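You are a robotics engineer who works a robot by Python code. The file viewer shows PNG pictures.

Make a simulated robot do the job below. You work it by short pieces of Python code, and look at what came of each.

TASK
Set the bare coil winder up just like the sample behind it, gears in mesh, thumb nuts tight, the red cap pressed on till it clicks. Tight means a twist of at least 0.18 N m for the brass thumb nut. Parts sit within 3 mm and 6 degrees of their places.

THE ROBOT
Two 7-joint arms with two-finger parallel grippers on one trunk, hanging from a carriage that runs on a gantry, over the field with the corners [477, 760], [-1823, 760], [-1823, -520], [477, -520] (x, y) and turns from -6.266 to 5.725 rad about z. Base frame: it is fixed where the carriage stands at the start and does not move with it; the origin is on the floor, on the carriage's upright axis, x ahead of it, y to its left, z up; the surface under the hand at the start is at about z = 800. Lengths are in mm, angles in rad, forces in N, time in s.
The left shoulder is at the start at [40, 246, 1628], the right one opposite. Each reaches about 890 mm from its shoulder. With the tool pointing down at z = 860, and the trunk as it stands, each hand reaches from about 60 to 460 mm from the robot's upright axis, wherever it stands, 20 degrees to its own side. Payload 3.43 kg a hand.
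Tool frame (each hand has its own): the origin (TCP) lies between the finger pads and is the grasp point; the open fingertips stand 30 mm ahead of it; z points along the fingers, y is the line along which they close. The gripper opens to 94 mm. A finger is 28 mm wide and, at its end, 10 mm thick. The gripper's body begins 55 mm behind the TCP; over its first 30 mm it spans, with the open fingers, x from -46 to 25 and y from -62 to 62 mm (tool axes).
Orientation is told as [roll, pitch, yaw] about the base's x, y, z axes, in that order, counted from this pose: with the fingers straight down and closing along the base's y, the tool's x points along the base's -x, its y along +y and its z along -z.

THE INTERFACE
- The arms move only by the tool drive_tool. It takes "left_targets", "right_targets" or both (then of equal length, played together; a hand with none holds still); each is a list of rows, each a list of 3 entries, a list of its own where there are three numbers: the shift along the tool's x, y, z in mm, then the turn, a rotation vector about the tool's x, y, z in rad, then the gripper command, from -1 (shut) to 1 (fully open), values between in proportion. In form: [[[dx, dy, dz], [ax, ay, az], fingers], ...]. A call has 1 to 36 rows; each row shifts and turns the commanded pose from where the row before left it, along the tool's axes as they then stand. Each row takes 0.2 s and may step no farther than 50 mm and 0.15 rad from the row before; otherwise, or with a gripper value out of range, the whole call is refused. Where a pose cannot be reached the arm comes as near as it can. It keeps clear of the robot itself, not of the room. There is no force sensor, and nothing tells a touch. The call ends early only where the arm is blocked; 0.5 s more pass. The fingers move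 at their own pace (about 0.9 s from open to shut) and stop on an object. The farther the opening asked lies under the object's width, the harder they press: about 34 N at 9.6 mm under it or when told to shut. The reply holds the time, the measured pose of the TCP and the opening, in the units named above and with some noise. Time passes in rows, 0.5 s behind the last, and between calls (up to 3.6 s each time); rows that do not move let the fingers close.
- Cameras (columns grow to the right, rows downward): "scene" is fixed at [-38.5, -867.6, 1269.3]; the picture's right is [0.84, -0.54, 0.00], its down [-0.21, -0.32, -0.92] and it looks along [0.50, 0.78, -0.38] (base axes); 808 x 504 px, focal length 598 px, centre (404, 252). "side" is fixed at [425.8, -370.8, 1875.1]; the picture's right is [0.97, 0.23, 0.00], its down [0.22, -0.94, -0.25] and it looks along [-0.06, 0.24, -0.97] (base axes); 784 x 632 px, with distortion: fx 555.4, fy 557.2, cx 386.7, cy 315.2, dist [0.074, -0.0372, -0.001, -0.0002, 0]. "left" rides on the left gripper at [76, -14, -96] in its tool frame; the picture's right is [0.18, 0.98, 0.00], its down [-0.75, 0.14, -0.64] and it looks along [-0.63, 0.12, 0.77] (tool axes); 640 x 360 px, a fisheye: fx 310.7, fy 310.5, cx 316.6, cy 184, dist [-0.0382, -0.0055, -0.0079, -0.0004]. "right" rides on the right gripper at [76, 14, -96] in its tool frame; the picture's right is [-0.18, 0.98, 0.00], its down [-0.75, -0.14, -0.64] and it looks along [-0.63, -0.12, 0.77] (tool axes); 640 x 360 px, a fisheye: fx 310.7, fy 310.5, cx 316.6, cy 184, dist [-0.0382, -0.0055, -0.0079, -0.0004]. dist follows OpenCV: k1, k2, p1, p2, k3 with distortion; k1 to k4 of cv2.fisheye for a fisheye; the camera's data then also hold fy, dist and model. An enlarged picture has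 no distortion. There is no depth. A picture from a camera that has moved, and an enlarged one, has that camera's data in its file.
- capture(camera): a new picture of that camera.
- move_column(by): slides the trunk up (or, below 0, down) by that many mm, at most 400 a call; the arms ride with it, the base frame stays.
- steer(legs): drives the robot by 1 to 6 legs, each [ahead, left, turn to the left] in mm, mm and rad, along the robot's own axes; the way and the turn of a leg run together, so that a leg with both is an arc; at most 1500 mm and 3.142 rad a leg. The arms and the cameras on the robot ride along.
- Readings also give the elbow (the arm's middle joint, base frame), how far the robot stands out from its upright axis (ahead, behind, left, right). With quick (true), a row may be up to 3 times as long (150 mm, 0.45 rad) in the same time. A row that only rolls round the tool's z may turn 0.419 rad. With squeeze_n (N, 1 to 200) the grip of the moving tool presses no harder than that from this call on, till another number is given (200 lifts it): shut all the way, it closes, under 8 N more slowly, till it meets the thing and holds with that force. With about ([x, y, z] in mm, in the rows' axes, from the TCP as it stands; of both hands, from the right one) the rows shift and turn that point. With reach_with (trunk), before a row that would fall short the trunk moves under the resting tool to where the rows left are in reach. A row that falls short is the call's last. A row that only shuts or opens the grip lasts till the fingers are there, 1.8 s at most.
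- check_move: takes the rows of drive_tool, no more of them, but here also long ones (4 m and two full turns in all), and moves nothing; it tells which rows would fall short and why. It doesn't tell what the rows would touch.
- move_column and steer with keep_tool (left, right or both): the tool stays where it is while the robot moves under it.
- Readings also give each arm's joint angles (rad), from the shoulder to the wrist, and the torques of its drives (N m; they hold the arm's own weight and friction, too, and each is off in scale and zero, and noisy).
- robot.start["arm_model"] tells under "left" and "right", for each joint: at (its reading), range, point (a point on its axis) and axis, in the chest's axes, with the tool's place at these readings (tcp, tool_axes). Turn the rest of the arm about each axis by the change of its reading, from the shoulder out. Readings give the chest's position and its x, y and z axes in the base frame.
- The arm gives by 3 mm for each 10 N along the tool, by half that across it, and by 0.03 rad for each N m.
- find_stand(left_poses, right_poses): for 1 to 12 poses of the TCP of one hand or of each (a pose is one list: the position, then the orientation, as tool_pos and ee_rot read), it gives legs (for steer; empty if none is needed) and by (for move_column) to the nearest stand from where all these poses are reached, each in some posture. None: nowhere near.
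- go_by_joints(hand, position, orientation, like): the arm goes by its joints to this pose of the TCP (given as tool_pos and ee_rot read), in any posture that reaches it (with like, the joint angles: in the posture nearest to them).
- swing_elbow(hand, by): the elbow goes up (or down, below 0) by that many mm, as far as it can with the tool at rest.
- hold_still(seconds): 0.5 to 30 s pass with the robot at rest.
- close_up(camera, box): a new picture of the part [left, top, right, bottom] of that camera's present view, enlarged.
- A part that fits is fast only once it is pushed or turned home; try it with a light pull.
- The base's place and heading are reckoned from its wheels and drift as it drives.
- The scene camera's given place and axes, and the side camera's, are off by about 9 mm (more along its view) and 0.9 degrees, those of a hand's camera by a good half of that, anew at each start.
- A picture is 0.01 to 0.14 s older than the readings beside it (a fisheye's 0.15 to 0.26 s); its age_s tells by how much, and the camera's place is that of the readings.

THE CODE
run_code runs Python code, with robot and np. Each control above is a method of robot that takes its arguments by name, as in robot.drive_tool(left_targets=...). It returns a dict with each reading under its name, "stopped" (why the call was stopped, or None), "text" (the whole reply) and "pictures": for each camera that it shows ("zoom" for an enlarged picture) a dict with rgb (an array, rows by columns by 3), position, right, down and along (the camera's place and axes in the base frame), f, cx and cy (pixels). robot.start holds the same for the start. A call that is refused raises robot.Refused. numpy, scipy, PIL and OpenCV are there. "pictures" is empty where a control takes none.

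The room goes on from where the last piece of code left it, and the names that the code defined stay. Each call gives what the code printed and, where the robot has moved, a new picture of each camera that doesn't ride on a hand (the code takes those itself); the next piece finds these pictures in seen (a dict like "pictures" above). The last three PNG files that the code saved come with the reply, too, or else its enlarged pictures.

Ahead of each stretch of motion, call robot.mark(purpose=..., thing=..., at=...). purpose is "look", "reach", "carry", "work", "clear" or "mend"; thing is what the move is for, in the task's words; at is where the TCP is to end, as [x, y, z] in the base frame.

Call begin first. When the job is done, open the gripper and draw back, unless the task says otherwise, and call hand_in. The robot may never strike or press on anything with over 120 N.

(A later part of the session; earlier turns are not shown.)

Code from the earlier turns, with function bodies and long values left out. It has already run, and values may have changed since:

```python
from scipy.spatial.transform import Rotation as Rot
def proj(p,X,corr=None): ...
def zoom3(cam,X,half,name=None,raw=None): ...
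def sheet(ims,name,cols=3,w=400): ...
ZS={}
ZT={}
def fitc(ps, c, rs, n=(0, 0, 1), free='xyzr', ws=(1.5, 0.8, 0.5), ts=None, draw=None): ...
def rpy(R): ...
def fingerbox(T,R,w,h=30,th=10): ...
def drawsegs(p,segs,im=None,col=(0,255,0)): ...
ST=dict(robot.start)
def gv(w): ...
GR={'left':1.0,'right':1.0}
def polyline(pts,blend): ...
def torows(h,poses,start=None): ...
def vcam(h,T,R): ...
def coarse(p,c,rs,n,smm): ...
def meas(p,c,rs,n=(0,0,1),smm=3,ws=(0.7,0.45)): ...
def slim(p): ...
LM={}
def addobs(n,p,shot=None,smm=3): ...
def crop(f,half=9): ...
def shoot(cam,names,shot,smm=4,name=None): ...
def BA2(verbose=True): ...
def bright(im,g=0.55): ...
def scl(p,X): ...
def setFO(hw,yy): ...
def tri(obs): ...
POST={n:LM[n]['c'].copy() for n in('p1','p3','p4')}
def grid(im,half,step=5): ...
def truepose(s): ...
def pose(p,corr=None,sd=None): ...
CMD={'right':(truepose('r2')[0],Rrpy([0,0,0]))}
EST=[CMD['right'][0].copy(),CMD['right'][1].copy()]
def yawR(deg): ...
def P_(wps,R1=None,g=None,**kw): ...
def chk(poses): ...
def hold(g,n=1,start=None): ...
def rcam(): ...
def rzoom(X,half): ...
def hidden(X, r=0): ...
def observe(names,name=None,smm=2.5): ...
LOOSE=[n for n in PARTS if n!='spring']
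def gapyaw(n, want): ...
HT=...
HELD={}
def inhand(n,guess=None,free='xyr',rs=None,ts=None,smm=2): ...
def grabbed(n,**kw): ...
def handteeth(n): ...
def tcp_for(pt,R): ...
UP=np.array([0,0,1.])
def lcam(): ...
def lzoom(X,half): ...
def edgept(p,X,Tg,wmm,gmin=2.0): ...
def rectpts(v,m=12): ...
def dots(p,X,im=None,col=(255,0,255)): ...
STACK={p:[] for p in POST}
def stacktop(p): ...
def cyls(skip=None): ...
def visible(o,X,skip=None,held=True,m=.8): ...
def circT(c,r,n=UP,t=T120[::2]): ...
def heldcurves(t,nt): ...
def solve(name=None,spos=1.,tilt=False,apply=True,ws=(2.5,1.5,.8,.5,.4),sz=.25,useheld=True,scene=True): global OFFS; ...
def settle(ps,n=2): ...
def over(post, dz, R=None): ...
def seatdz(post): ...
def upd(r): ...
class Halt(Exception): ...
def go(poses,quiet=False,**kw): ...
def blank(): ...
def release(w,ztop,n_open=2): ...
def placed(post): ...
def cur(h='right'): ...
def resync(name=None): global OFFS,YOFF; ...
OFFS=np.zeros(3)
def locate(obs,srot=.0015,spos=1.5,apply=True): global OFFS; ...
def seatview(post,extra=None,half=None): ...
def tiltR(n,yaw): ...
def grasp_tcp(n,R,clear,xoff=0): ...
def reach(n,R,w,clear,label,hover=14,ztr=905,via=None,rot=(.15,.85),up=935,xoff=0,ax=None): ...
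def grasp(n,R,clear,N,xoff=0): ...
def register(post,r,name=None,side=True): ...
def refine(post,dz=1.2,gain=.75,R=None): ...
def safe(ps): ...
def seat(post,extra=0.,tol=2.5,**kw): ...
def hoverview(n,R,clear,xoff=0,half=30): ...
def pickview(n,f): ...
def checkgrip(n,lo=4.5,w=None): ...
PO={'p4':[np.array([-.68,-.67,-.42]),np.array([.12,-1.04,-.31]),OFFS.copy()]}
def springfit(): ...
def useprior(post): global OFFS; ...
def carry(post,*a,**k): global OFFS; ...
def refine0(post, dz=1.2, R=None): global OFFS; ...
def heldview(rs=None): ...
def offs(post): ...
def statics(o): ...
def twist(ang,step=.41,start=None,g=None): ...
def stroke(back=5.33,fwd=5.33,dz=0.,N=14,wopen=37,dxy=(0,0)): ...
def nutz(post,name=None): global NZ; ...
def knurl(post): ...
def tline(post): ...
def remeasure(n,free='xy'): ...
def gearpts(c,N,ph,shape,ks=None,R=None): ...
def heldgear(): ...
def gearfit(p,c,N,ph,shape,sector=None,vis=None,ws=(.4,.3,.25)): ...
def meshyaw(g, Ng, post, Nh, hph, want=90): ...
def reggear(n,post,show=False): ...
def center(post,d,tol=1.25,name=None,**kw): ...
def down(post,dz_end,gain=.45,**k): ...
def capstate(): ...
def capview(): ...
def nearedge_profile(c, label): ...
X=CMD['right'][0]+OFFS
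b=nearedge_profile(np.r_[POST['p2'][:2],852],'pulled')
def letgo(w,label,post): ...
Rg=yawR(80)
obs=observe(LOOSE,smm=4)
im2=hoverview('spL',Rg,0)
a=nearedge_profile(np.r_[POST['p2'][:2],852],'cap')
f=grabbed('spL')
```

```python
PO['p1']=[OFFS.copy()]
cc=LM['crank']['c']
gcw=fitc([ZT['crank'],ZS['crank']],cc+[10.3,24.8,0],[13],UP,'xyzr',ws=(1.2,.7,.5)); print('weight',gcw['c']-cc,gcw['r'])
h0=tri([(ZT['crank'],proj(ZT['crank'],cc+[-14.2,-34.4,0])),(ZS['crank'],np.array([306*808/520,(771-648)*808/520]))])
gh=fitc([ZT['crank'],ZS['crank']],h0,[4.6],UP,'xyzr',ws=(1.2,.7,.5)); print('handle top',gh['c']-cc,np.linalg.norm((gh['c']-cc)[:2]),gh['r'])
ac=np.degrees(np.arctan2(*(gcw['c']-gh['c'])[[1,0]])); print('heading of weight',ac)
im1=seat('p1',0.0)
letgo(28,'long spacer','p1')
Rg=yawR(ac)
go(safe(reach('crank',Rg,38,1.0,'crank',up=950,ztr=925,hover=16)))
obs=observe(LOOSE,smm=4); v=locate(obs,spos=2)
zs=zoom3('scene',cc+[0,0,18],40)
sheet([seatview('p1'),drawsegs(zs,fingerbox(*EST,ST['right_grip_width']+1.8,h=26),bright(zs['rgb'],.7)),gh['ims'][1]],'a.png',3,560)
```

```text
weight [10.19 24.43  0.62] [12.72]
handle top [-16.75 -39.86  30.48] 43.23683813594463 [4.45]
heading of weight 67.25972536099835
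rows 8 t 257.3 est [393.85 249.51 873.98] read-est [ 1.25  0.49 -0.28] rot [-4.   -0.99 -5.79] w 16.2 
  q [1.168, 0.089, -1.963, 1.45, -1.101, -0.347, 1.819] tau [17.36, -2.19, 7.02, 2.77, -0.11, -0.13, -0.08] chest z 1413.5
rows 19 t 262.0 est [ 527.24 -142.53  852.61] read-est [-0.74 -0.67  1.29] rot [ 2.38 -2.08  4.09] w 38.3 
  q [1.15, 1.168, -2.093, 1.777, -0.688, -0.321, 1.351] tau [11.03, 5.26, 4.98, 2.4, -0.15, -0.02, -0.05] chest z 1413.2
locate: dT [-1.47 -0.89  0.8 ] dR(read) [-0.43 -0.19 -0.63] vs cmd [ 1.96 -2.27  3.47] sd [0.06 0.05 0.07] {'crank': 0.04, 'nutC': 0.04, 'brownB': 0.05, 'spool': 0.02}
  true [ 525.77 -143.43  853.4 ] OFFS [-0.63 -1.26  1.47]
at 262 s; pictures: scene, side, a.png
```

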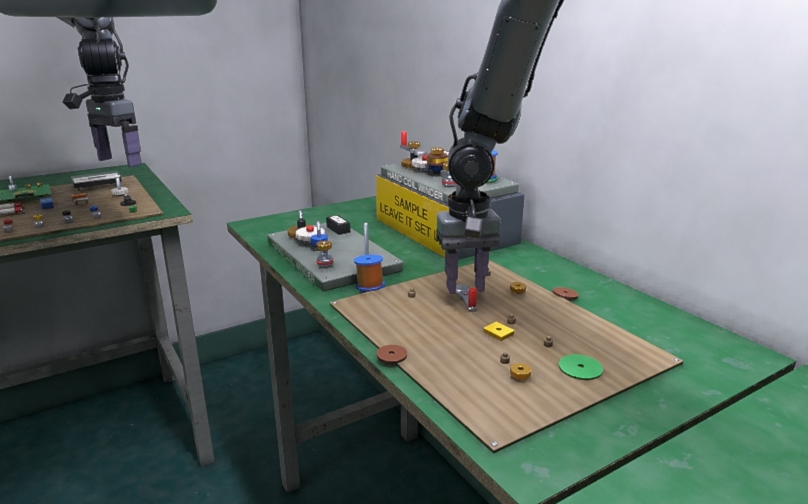

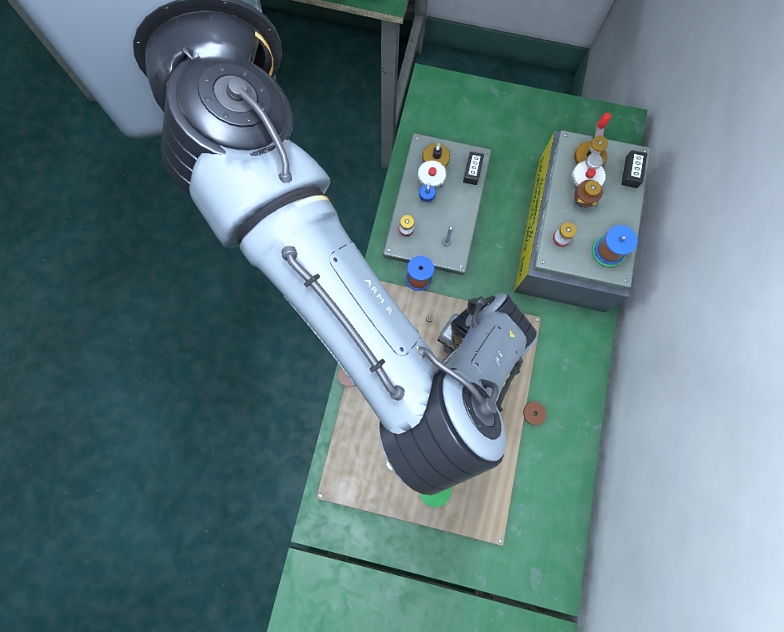

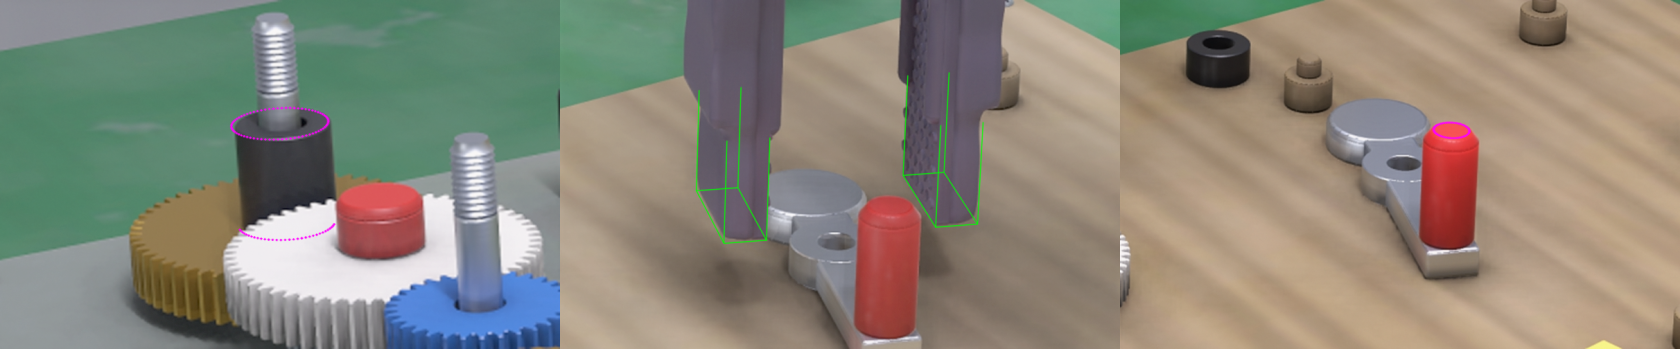

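```python
register('p1',8.8)
grasp('crank',Rg,1.0,24); upd(robot.hold_still(seconds=.5)) if False else None; checkgrip('crank')
f=grabbed('crank'); HELD['t'][1]=np.clip(HELD['t'][1],-.2,.2)
def plan(h,wps,R1=None,g=None,blend=40,vmax=42,wmax=0.14,rot=(0,1),gspan=(0,1),nmin=2,start=None,longway=False):
    X0,R0_=start if start is not None else cur(h); R1=R0_ if R1 is None else R1; g0=GR[h]; g=g0 if g is None else g
    pts,s=polyline([X0]+list(wps),blend); Lp=max(s[-1],1e-9); rv=Rot.from_matrix(R0_.T@R1).as_rotvec()
    if longway or LONG[0]: rv=rv*(1-2*np.pi/np.linalg.norm(rv)); LONG[0]=False
    for n in range(nmin,80):
        ramp=min(4,n/2); v=np.minimum(1,np.minimum(np.arange(n)+.7,n-np.arange(n)-.5)/ramp); u=np.cumsum(v)/v.sum()
        X=np.array([np.interp(u*Lp,s,pts[:,k]) for k in range(3)]).T if Lp>1e-6 else np.tile(X0,(n,1))
        a=np.clip((u-rot[0])/(rot[1]-rot[0]),0,1)
        if (np.diff(np.r_[0,u])*Lp).max()<=vmax and np.diff(np.r_[0,a]).max()*np.linalg.norm(rv)<=wmax: break
    b=np.clip((u-gspan[0])/(gspan[1]-gspan[0]),0,1)
    return [(X[i],R0_@Rot.from_rotvec(rv*a[i]).as_matrix(),g0+(g-g0)*b[i]) for i in range(n)]
LONG=[True]
ps=carry('p1',yawR(270),'crank to the crank post',ztr=955,lift=935,gap=7,rot=(.05,.93)); print(len(ps),[round(np.degrees(rpy(p[1])[2])) for p in ps[::4]])
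r=robot.check_move(right_targets=torows('right',ps,CMD['right'])[:36]); print(r['text'])
sheet(pickview('crank',f),'a.png',2,420)
```

```text
register spL [ 0.56 -0.02 -0.29] [9.] 0.038 223
rows 5 t 265.2 est [ 527.24 -142.53  836.61] read-est [ 0.16  0.23 -0.21] rot [ 3.3  -2.47 -2.91] w 21.5 
  q [1.147, 1.121, -2.135, 1.724, -0.641, -0.302, 1.363] tau [10.98, 5.45, 4.9, 2.16, -0.08, 0.08, -0.1] chest z 1411.1
locate: dT [1.3  1.49 0.26] dR(read) [ 0.04  0.12 -2.28] vs cmd [ 3.34 -2.36 -5.18] sd [0.09 0.07 0.07] {'nutC': 0.03, 'brownB': 0.02, 'spool': 0.01}
  true [ 528.54 -141.04  836.86] OFFS [0.67 0.23 1.72]
in hand crank [ 0.79  0.16 23.25] r [4.57] n [ 0.  0. -1.] med 0.039 120
35 [67, 81, 113, 144, 176, -153, -121, -90, -90]
every row is in reach
at 265 s; pictures: scene, side, a.png
```

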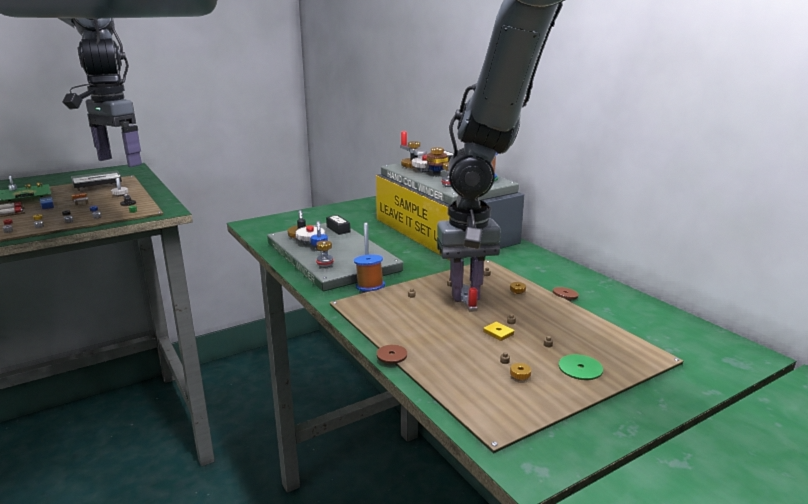

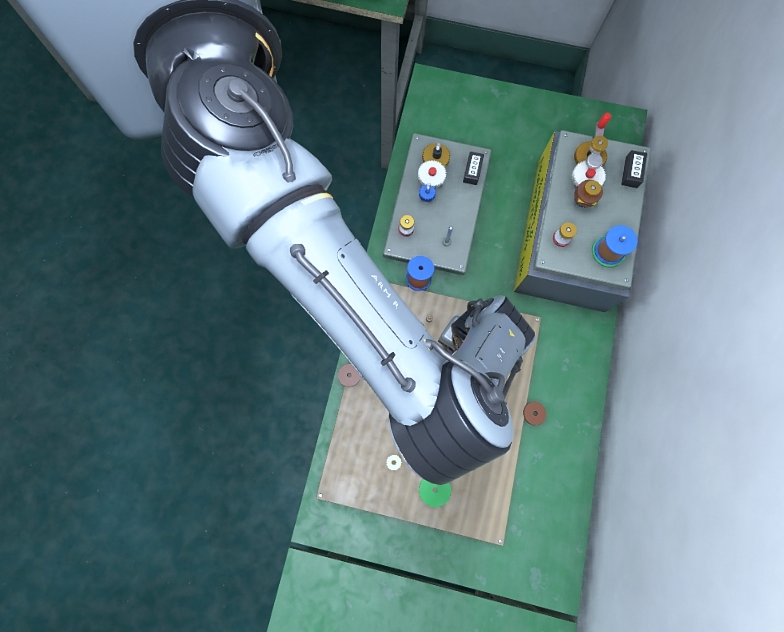

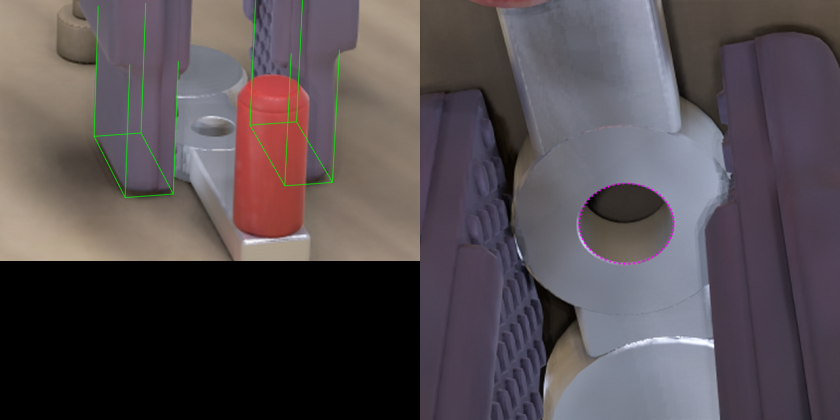

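```python
go(ps)
d=solve(spos=2,sz=.5)
def crankpose():
    T,R=EST; hub=T+R@HELD['t']; g0=hub+R@np.array([43,0,-30.5]); zr=rzoom(g0,14); zs=zoom3('scene',g0,20)
    a=meas(zr,g0,[4.45],smm=3); b=meas(zs,a['c'],[4.45],smm=3); X=tri([(zr,a['uv']),(zs,b['uv'])]); v=X-hub
    print('handle top - hub',v,'heading',round(np.degrees(np.arctan2(v[1],v[0])),2),'radial',round(np.linalg.norm(v[:2]),2)); return np.degrees(np.arctan2(v[1],v[0])),v
hd,v=crankpose()
Rc=yawR(270+(90-hd)) if abs(hd-90)<5 else yawR(270)
go(refine0('p1',1.5,Rc)); d=solve('b.png',spos=1.3,sz=.2); hd,v=crankpose()
zs=zoom3('scene',POST['p1']+[0,0,8],32); sheet([zs['rgb']],'a.png',1,600)
```

```text
rows 35 t 272.3 est [393.62 248.15 914.74] read-est [0.38 0.55 1.26] rot [ 3.   -4.   -1.21] w 21.5 
  q [1.435, 0.014, -2.19, 1.623, -0.955, -0.169, -1.087] tau [18.82, -0.66, 7.58, 1.18, -0.14, 0.02, -0.05] chest z 1414.1
   right r [4.7] med 0.008 120;   scene r [4.44] med 0.055 93;
solve dT [-0.21  0.24  0.56] sd [0.08 0.13 0.17] rot vs cmd mrad [ 2.93 -2.18 -3.34] {'label': (28, 48, 0.24), 'shaftp1': (10, 22, 0.09), 'onp1': (14, 38, 0.11), 'shaftp3': (9, 9, 0.06), 'onp3': (17, 35, 0.19), 'onp2': (6, 49, 0.2), 'on_brass': (48, 88, 0.24), 'on_white': (1, 16, 0.21)} [ 0.2   0.04 -0.2   0.06]
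  in hand [ 1.01  0.28 22.74] bottom - tip of p1 [-0.02  0.55  8.07]
handle top - hub [ 0.47 43.16 33.29] heading 89.37 radial 43.16
rows 5 t 273.4 est [393.44 247.84 908.73] read-est [0.26 0.46 0.17] rot [ 1.01 -0.99 -3.17] w 21.5 
  q [1.422, 0.01, -2.199, 1.606, -0.944, -0.171, -1.105] tau [17.95, -1.52, 7.1, 0.85, -0.01, 0.05, -0.1] chest z 1414.1
   right r [4.68] med 0.008 120;   scene r [4.53] med 0.035 99;
solve dT [ 0.09 -1.39  1.14] sd [0.08 0.11 0.14] rot vs cmd mrad [ 0.54 -1.27 -3.58] {'label': (35, 48, 0.15), 'onp1': (17, 29, 0.13), 'onp3': (21, 30, 0.09), 'onp2': (13, 50, 0.27), 'on_brass': (65, 85, 0.08), 'on_white': (1, 15, 0.35)} [ 0.01  0.    0.01 -0.03]
  in hand [ 0.99  0.09 22.88] bottom - tip of p1 [-0.13 -1.48  2.5 ]
handle top - hub [-4.1  44.23 31.64] heading 95.3 radial 44.42
at 273 s; pictures: scene, side, b.png, a.png
```

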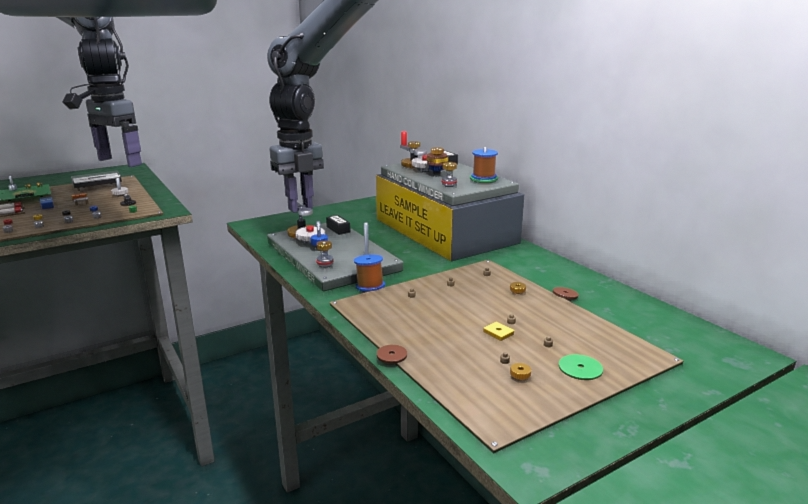

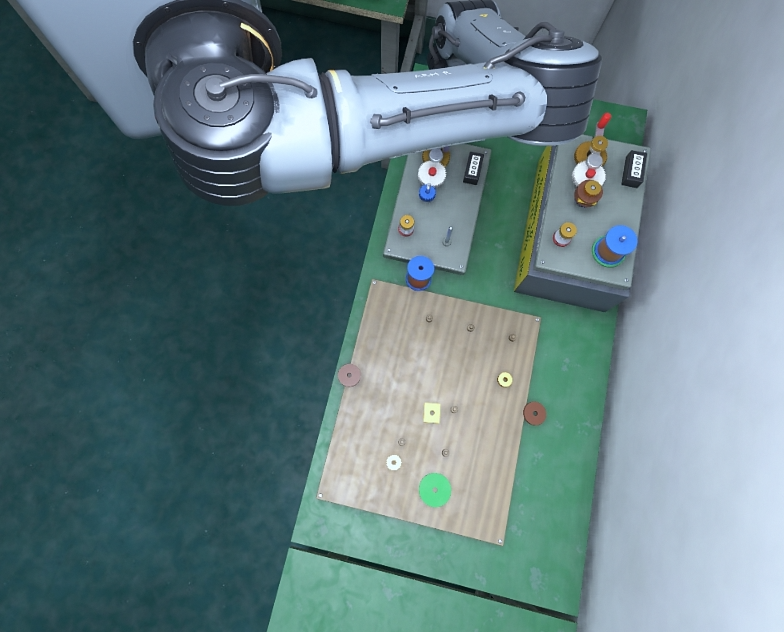

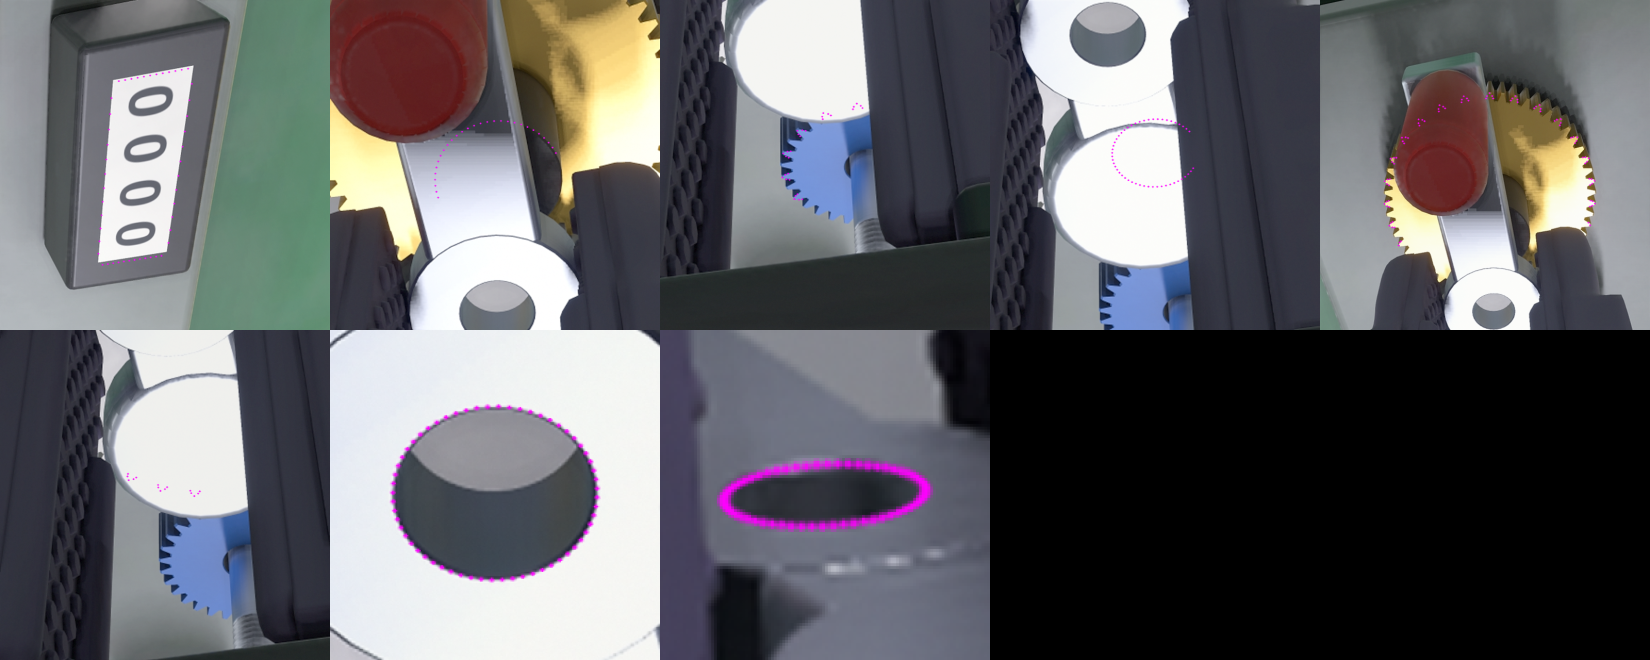

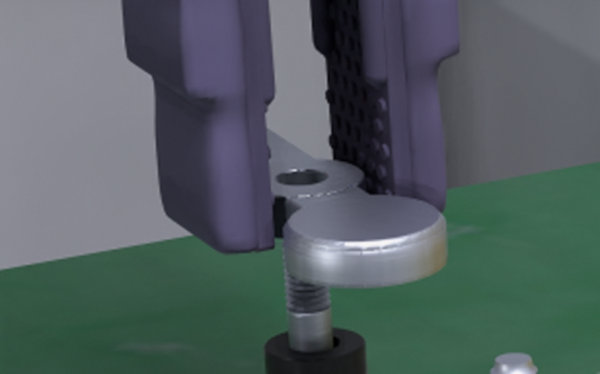

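```python
_vis=visible
def visible(o,X,skip=None,held=True,m=.8):
    ok=_vis(o,X,skip,held,m); frames=[]
    if held and HELD.get('name')=='crank': frames.append((EST[0]+EST[1]@HELD['t'],EST[1][:,0]))
    if 'crank' in STACK['p1']: frames.append((np.r_[POST['p1'][:2],863.5],np.array([np.cos(CRK),np.sin(CRK),0])))
    for hub,u in frames:
        d=o-X; L=np.linalg.norm(d,axis=1)[:,None]; k=np.arange(1.2,120,.8); S=X[:,None,:]+k[None,:,None]*(d/L)[:,None,:]-hub
        a=S@u; b=S@np.cross(UP,u); z=S[...,2]; flat=(z<1)&(z>-9)
        blk=(flat&(np.abs(b)<8.5)&(a>-20)&(a<51))|(flat&(np.hypot(a+26.5,b)<15.5))|((np.hypot(a-42.5,b)<8.5)&(z>-1)&(z<33))
        ok&=~blk.any(1)
    return ok
CRK=np.pi/2
d=solve('b.png',spos=1.3,sz=.3)
def crankpose():
    T,R=EST; hub=T+R@HELD['t']; g0=hub+R@np.array([43,0,-31]); zr=rzoom(g0,14); a=meas(zr,g0,[4.45],smm=3); v=a['c']-hub
    print('handle top - hub',v,a['r'],'heading',round(np.degrees(np.arctan2(v[1],v[0])),2)); return np.degrees(np.arctan2(v[1],v[0])),v
hd,v=crankpose()
```

```text
right r [4.68] med 0.008 120;   scene r [4.42] med 0.037 92;
solve dT [ 0.01 -0.03  0.14] sd [0.08 0.12 0.16] rot vs cmd mrad [ 1.08 -1.16 -3.81] {'label': (36, 48, 0.12), 'onp1': (8, 8, 0.04), 'onp3': (16, 16, 0.07), 'on_brass': (48, 48, 0.07)} [ 0.03  0.01 -0.03 -0.01]
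  in hand [ 0.88  0.09 23.03] bottom - tip of p1 [-0.12 -1.6   2.49]
handle top - hub [-1.   42.81 31.05] [5.04] heading 91.33
at 273 s; pictures: b.png
```

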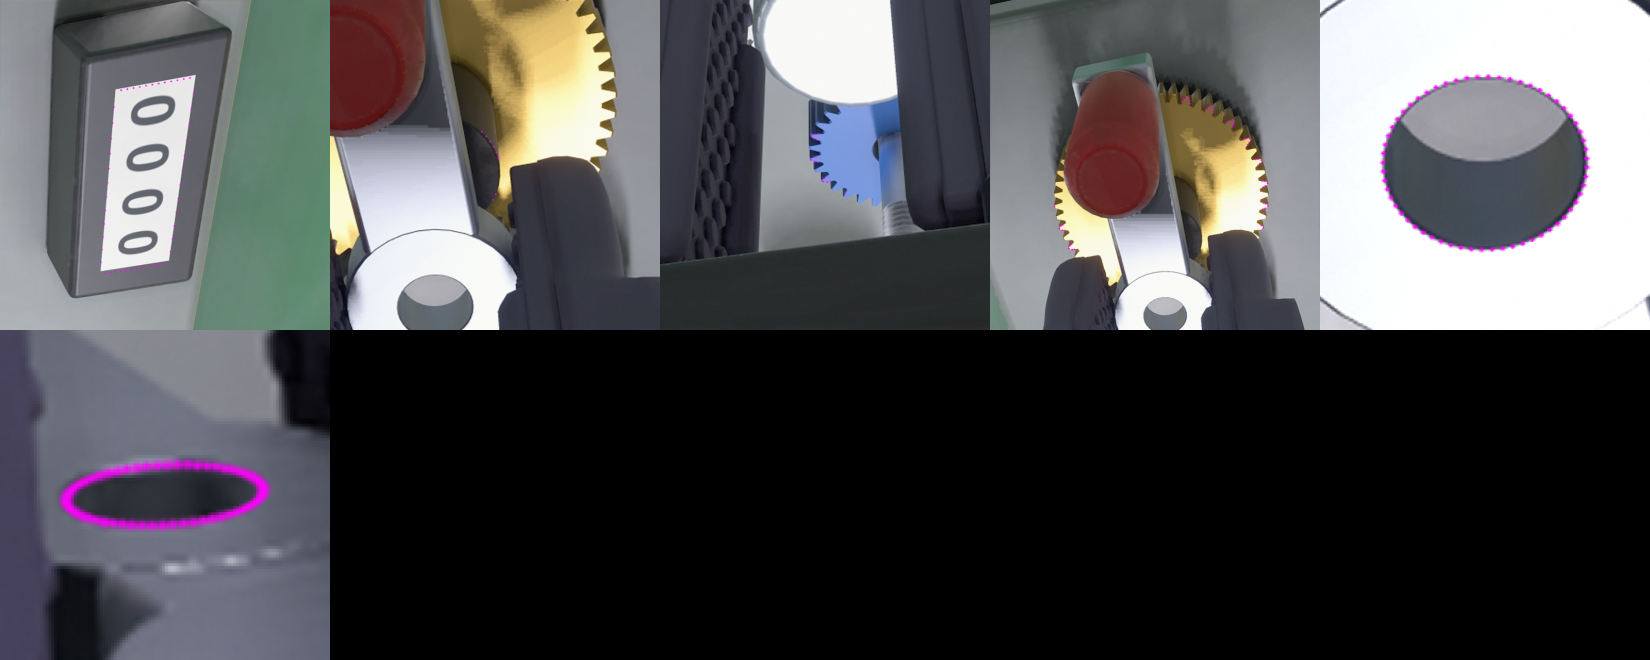

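```python
go(refine('p1',1.0,.7)); d=solve(spos=1.2,sz=.2)
d=center('p1',d)
im1=seat('p1',0.0)
zs=zoom3('scene',POST['p1']+[0,0,-10],36); sheet([im1,zs['rgb']],'a.png',2,560)
```

```text
rows 5 t 274.5 est [393.62 247.55 908.52] read-est [ 0.98  0.95 -1.52] rot [ 1.01 -0.99 -3.17] w 21.5 
  q [1.417, 0.005, -2.201, 1.597, -0.942, -0.171, -1.108] tau [18.33, -1.26, 7.15, 1.08, -0.09, 0.02, -0.04] chest z 1414.1
   right r [4.68] med 0.009 120;   scene r [4.36] med 0.04 90;
solve dT [-0.06 -0.05 -1.08] sd [0.1  0.12 0.14] rot vs cmd mrad [ 1.44 -1.38 -3.77] {'label': (36, 48, 0.11), 'onp3': (20, 20, 0.05), 'on_brass': (50, 50, 0.05)} [ 0. -0.  0.  0.]
  in hand [ 0.9   0.06 23.02] bottom - tip of p1 [-0.11 -0.51 -0.06]
rows 5 t 275.8 est [393.61 247.72 886.51] read-est [2.09 2.78 1.29] rot [ 1.03 -2.99 -3.17] w 21.5 
  q [1.356, 0.007, -2.187, 1.538, -0.948, -0.199, -1.159] tau [18.41, -1.48, 7.27, 1.18, -0.08, 0.13, -0.07] chest z 1412.2
at 276 s; pictures: scene, side, a.png
```

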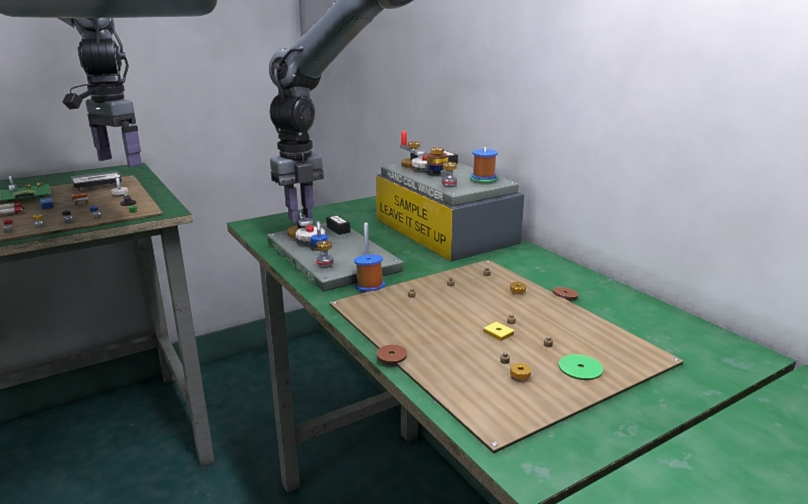

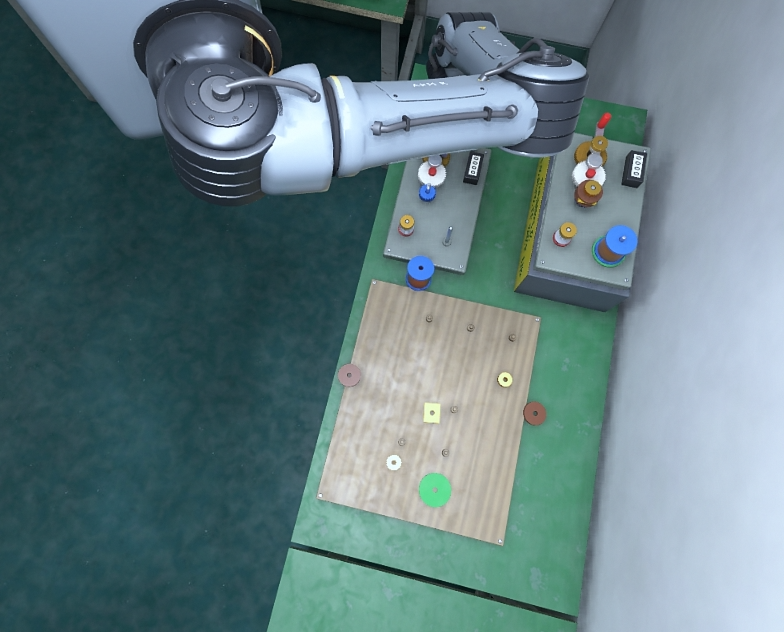

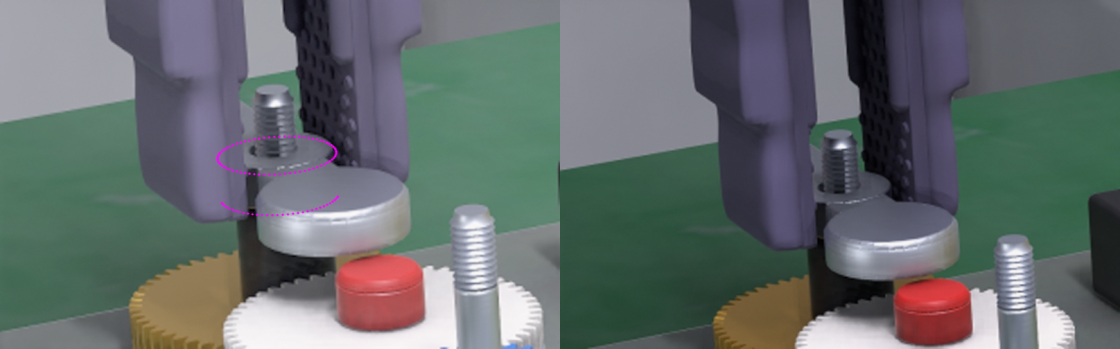

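```python
letgo(32,'crank','p1')
Rg=yawR(265)
go(safe(reach('nutC',Rg,42,5.5,'thumb nut',up=965,ztr=915,hover=14,rot=(.25,.85))))
obs=observe(LOOSE,smm=4); v=locate(obs,spos=2)
def crankfix(side=True):
    global CRK
    hub=np.r_[POST['p1'][:2],863.5]; g0=hub+[42.3*np.cos(CRK),42.3*np.sin(CRK),31.2]; w0=hub+[-26.5*np.cos(CRK),-26.5*np.sin(CRK),0]
    ps_=[zoom3('scene',g0,20),zoom3('side',g0,30)]; a=[meas(z,g0,[4.5],smm=3.5) for z in ps_]; H=tri([(z,g['uv']) for z,g in zip(ps_,a)])
    ps2=[zoom3('scene',w0,22),zoom3('side',w0,30)]; W=fitc(ps2,w0,[12.72],UP,'xyz',ws=(2,1.2,.7,.5))
    v=H-W['c']; CRK=np.arctan2(v[1],v[0]); print('crank: handle',H-hub,'weight',W['c']-hub,'heading',round(np.degrees(CRK),2)); return [a[1]['ims'][0],W['ims'][0]]
ims=crankfix()
grasp('nutC',Rg,5.5,14); checkgrip('nutC')
f=grabbed('nutC')
sheet(ims+pickview('nutC',f),'a.png',4,420)
```

```text
rows 20 t 280.6 est [ 619.65 -171.18  855.22] read-est [0.15 1.08 0.48] rot [ 1.   -0.09  2.06] w 42.3 
  q [1.243, 1.087, -2.136, 1.48, -0.705, -0.082, -2.201] tau [13.81, 4.68, 5.43, 0.3, -0.12, -0.03, -0.05] chest z 1415.9
locate: dT [-0.53 -0.14  1.22] dR(read) [-1.54  0.59 -0.65] vs cmd [-0.54  0.5   1.41] sd [0.06 0.13 0.17] {'nutC': 0.09, 'brownA': 0.01, 'brownB': 0.06}
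  true [ 619.12 -171.31  856.43] OFFS [ 0.3  -1.92  2.23]
crank: handle [-0.9  43.82 29.97] weight [ -0.17 -27.44   0.33] heading 90.59
rows 5 t 282.9 est [ 619.65 -171.18  841.22] read-est [2.55 3.18 0.58] rot [ 2.99 -0.26  2.06] w 27.3 
  q [1.206, 1.054, -2.136, 1.429, -0.672, -0.066, -2.204] tau [13.4, 4.22, 5.03, -0.22, -0.08, 0.08, -0.07] chest z 1415.9
locate: dT [1.42 0.09 0.36] dR(read) [-0.15 -0.4  -0.76] vs cmd [ 2.84 -0.66  1.3 ] sd [0.18 0.22 0.25] {'brownA': 0.0, 'brownB': 0.01}
  true [ 621.07 -171.09  841.58] OFFS [ 1.72 -1.83  2.58]
in hand nutC [-0.54  0.04 22.86] r [4.59] n [-0. -0. -1.] med 0.014 120
at 283 s; pictures: scene, side, a.png
```

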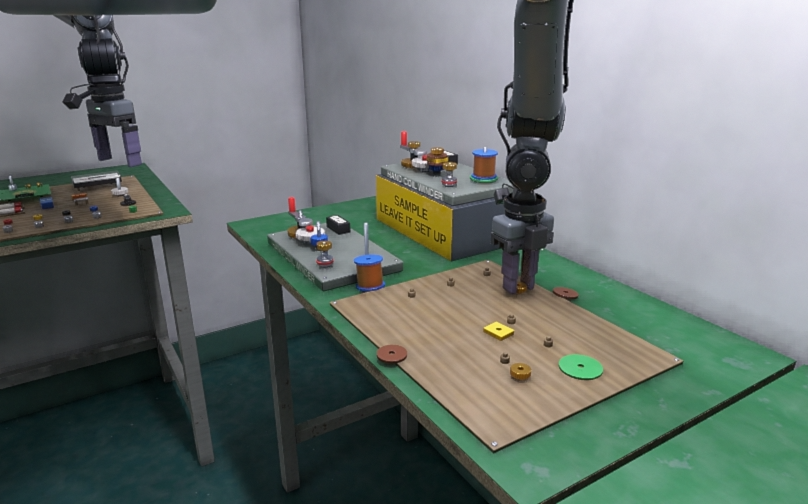

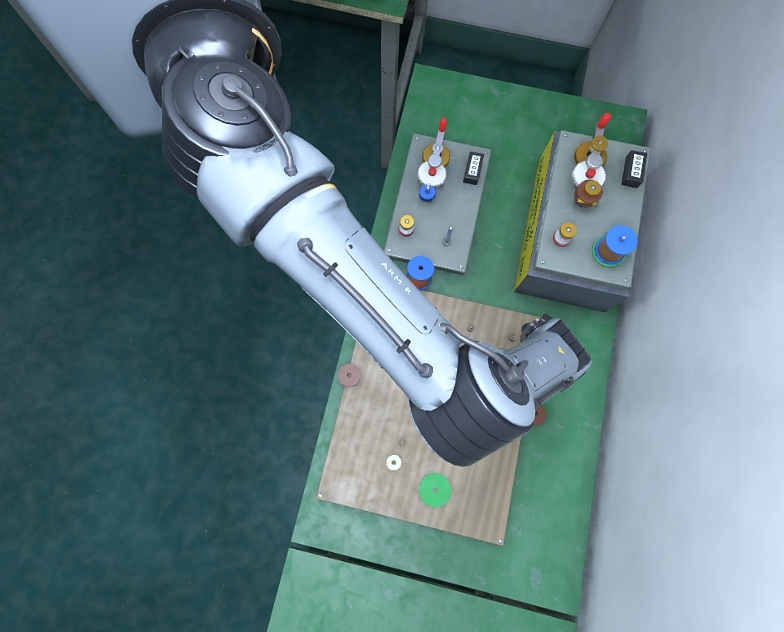

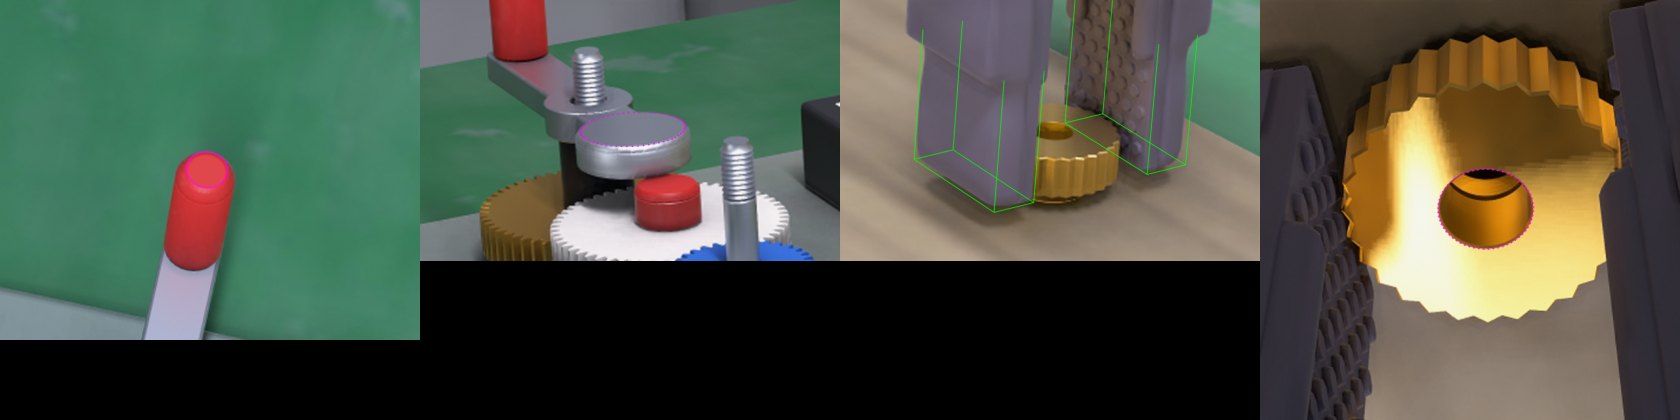

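```python
print(OFFS, EST, CMD['right'], np.degrees(CRK))
```

```text
[ 1.72 -1.83  2.58] [array([ 621.07, -171.09,  841.58]), array([[ 0.09,  1.  ,  0.  ],
       [ 1.  , -0.09,  0.  ],
       [ 0.  ,  0.  , -1.  ]])] (array([ 619.35, -169.26,  838.99]), array([[ 0.09,  1.  , -0.  ],
       [ 1.  , -0.09,  0.  ],
       [-0.  ,  0.  , -1.  ]])) 90.5900097248089
at 283 s; pictures: none, as the robot has not moved
```

```python
ps=carry('p1',yawR(350),'brass thumb nut',gap=7,ztr=952,lift=935,via=[[490,-40,950]])
print(len(ps)); safe(ps)
go(ps)
d=solve('a.png',spos=1.5,scene=False)
```

```text
21
rows 21 t 287.3 est [393.23 249.   919.35] read-est [1.07 0.1  0.95] rot [ 1.62 -2.32 -0.47] w 27.0 
  q [1.332, 0.084, -2.037, 1.604, -1.089, -0.257, -2.567] tau [17.42, -2.21, 7.36, 1.64, 0.0, 0.08, -0.12] chest z 1415.4
   right r [4.58] med 0.023 120;
solve dT [ 0.88 -1.16  1.14] sd [0.09 0.07 0.12] rot vs cmd mrad [ 2.45 -2.09 -0.72] {'label': (15, 29, 0.1), 'shaftp3': (24, 24, 0.13), 'topp3': (30, 30, 0.02), 'onp3': (70, 70, 0.07), 'onp4': (30, 30, 0.01), 'onp2': (36, 36, 0.09), 'shaftp5': (15, 15, 0.21), 'footp5': (14, 14, 0.07), 'on_brass': (57, 57, 0.05), 'on_red': (29, 29, 0.12), 'on_white': (70, 70, 0.05)} [ 0. -0.]
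  in hand [-0.52  0.02 22.86] bottom - tip of p1 [ 0.93 -1.09  8.14]
at 287 s; pictures: scene, side, a.png
```

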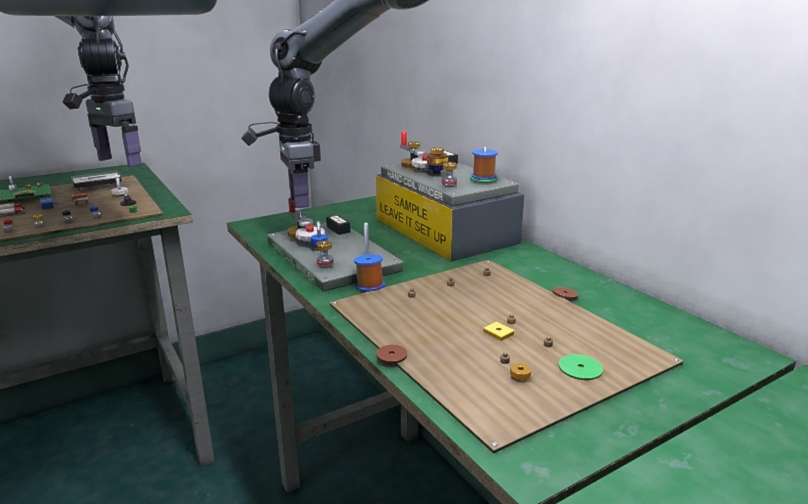

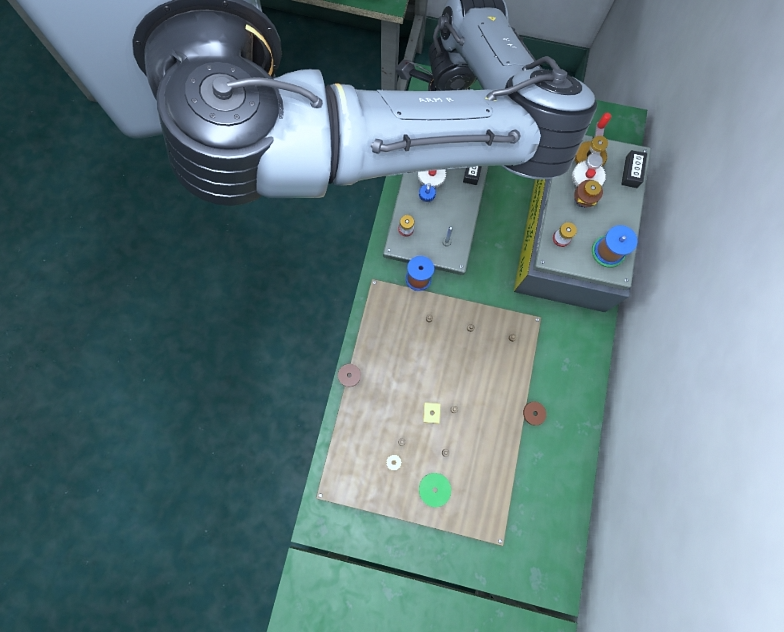

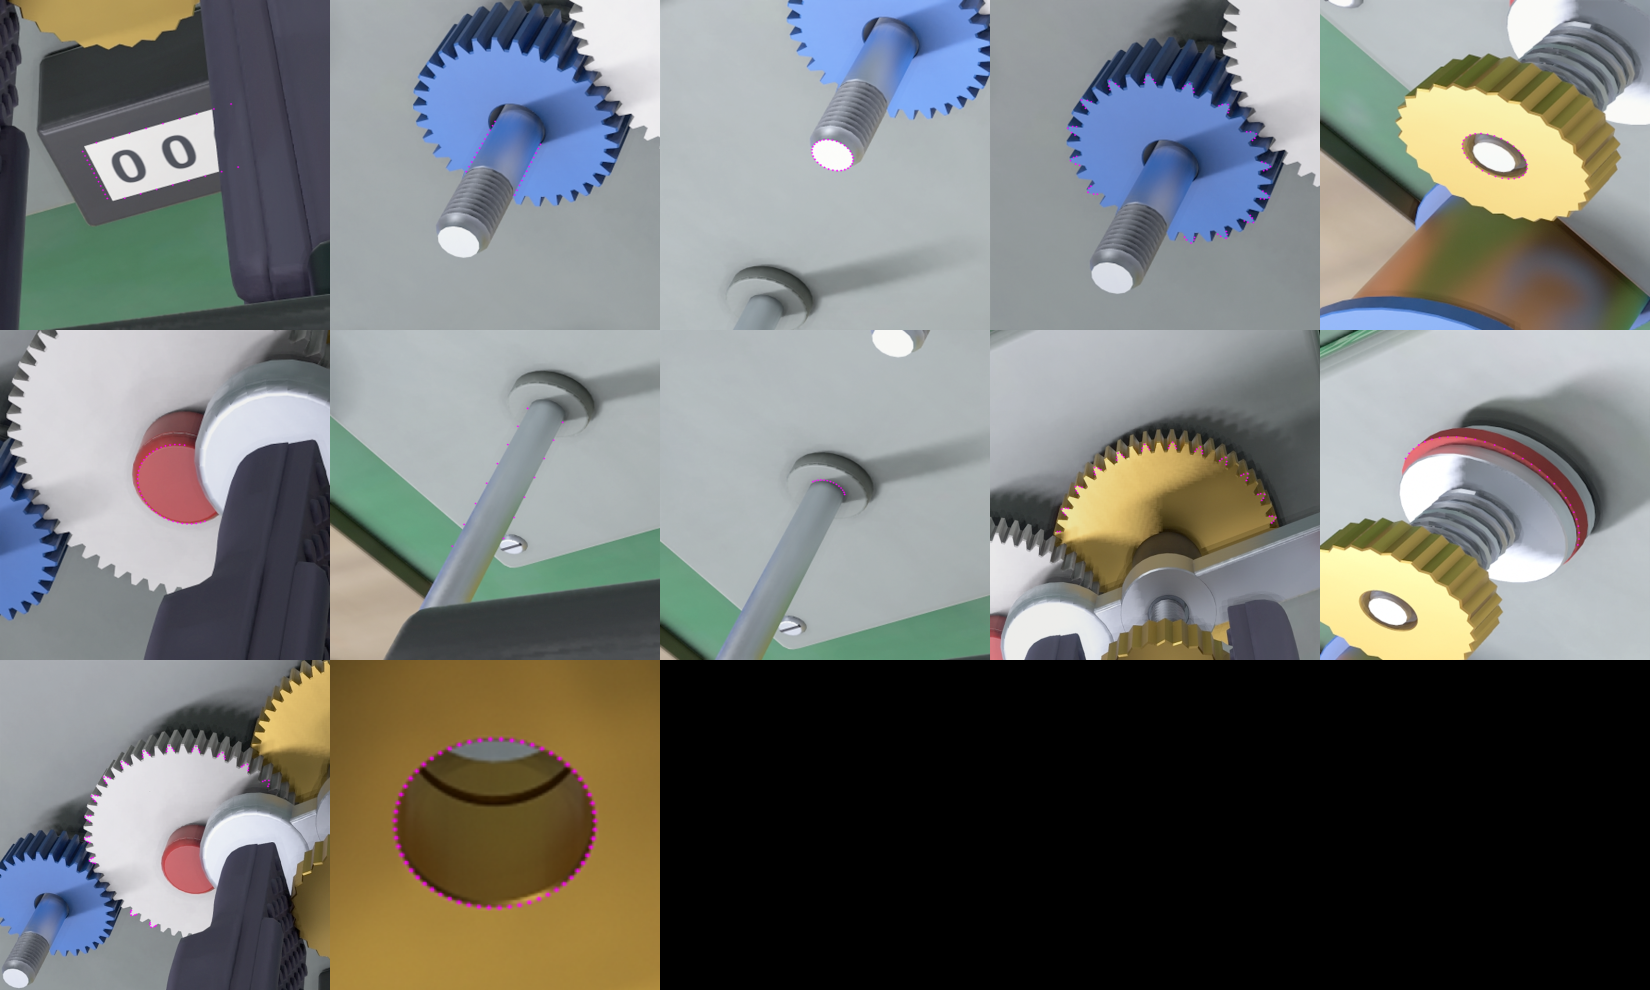

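```python
go(refine0('p1',1.2))
d=solve('a.png',spos=1.2,sz=.2,scene=False)
```

```text
rows 5 t 288.4 est [393.18 248.93 913.55] read-est [0.62 0.57 1.45] rot [ 1.97 -0.35 -0.47] w 27.0 
  q [1.319, 0.077, -2.044, 1.587, -1.08, -0.26, -2.576] tau [17.55, -2.14, 7.46, 1.53, -0.1, 0.03, -0.04] chest z 1415.4
   right r [4.58] med 0.023 120;
solve dT [-0.06 -0.16  1.22] sd [0.09 0.07 0.12] rot vs cmd mrad [ 2.65 -1.09 -0.59] {'label': (15, 28, 0.03), 'shaftp3': (24, 24, 0.14), 'topp3': (30, 30, 0.03), 'onp3': (70, 70, 0.08), 'onp4': (30, 30, 0.02), 'onp2': (36, 36, 0.12), 'shaftp5': (13, 13, 0.17), 'footp5': (14, 14, 0.05), 'on_brass': (57, 57, 0.07), 'on_red': (29, 29, 0.11), 'on_white': (70, 70, 0.06)} [-0.  0.]
  in hand [-0.52  0.02 22.86] bottom - tip of p1 [-0.1  -0.15  2.42]
at 288 s; pictures: scene, side, a.png
```

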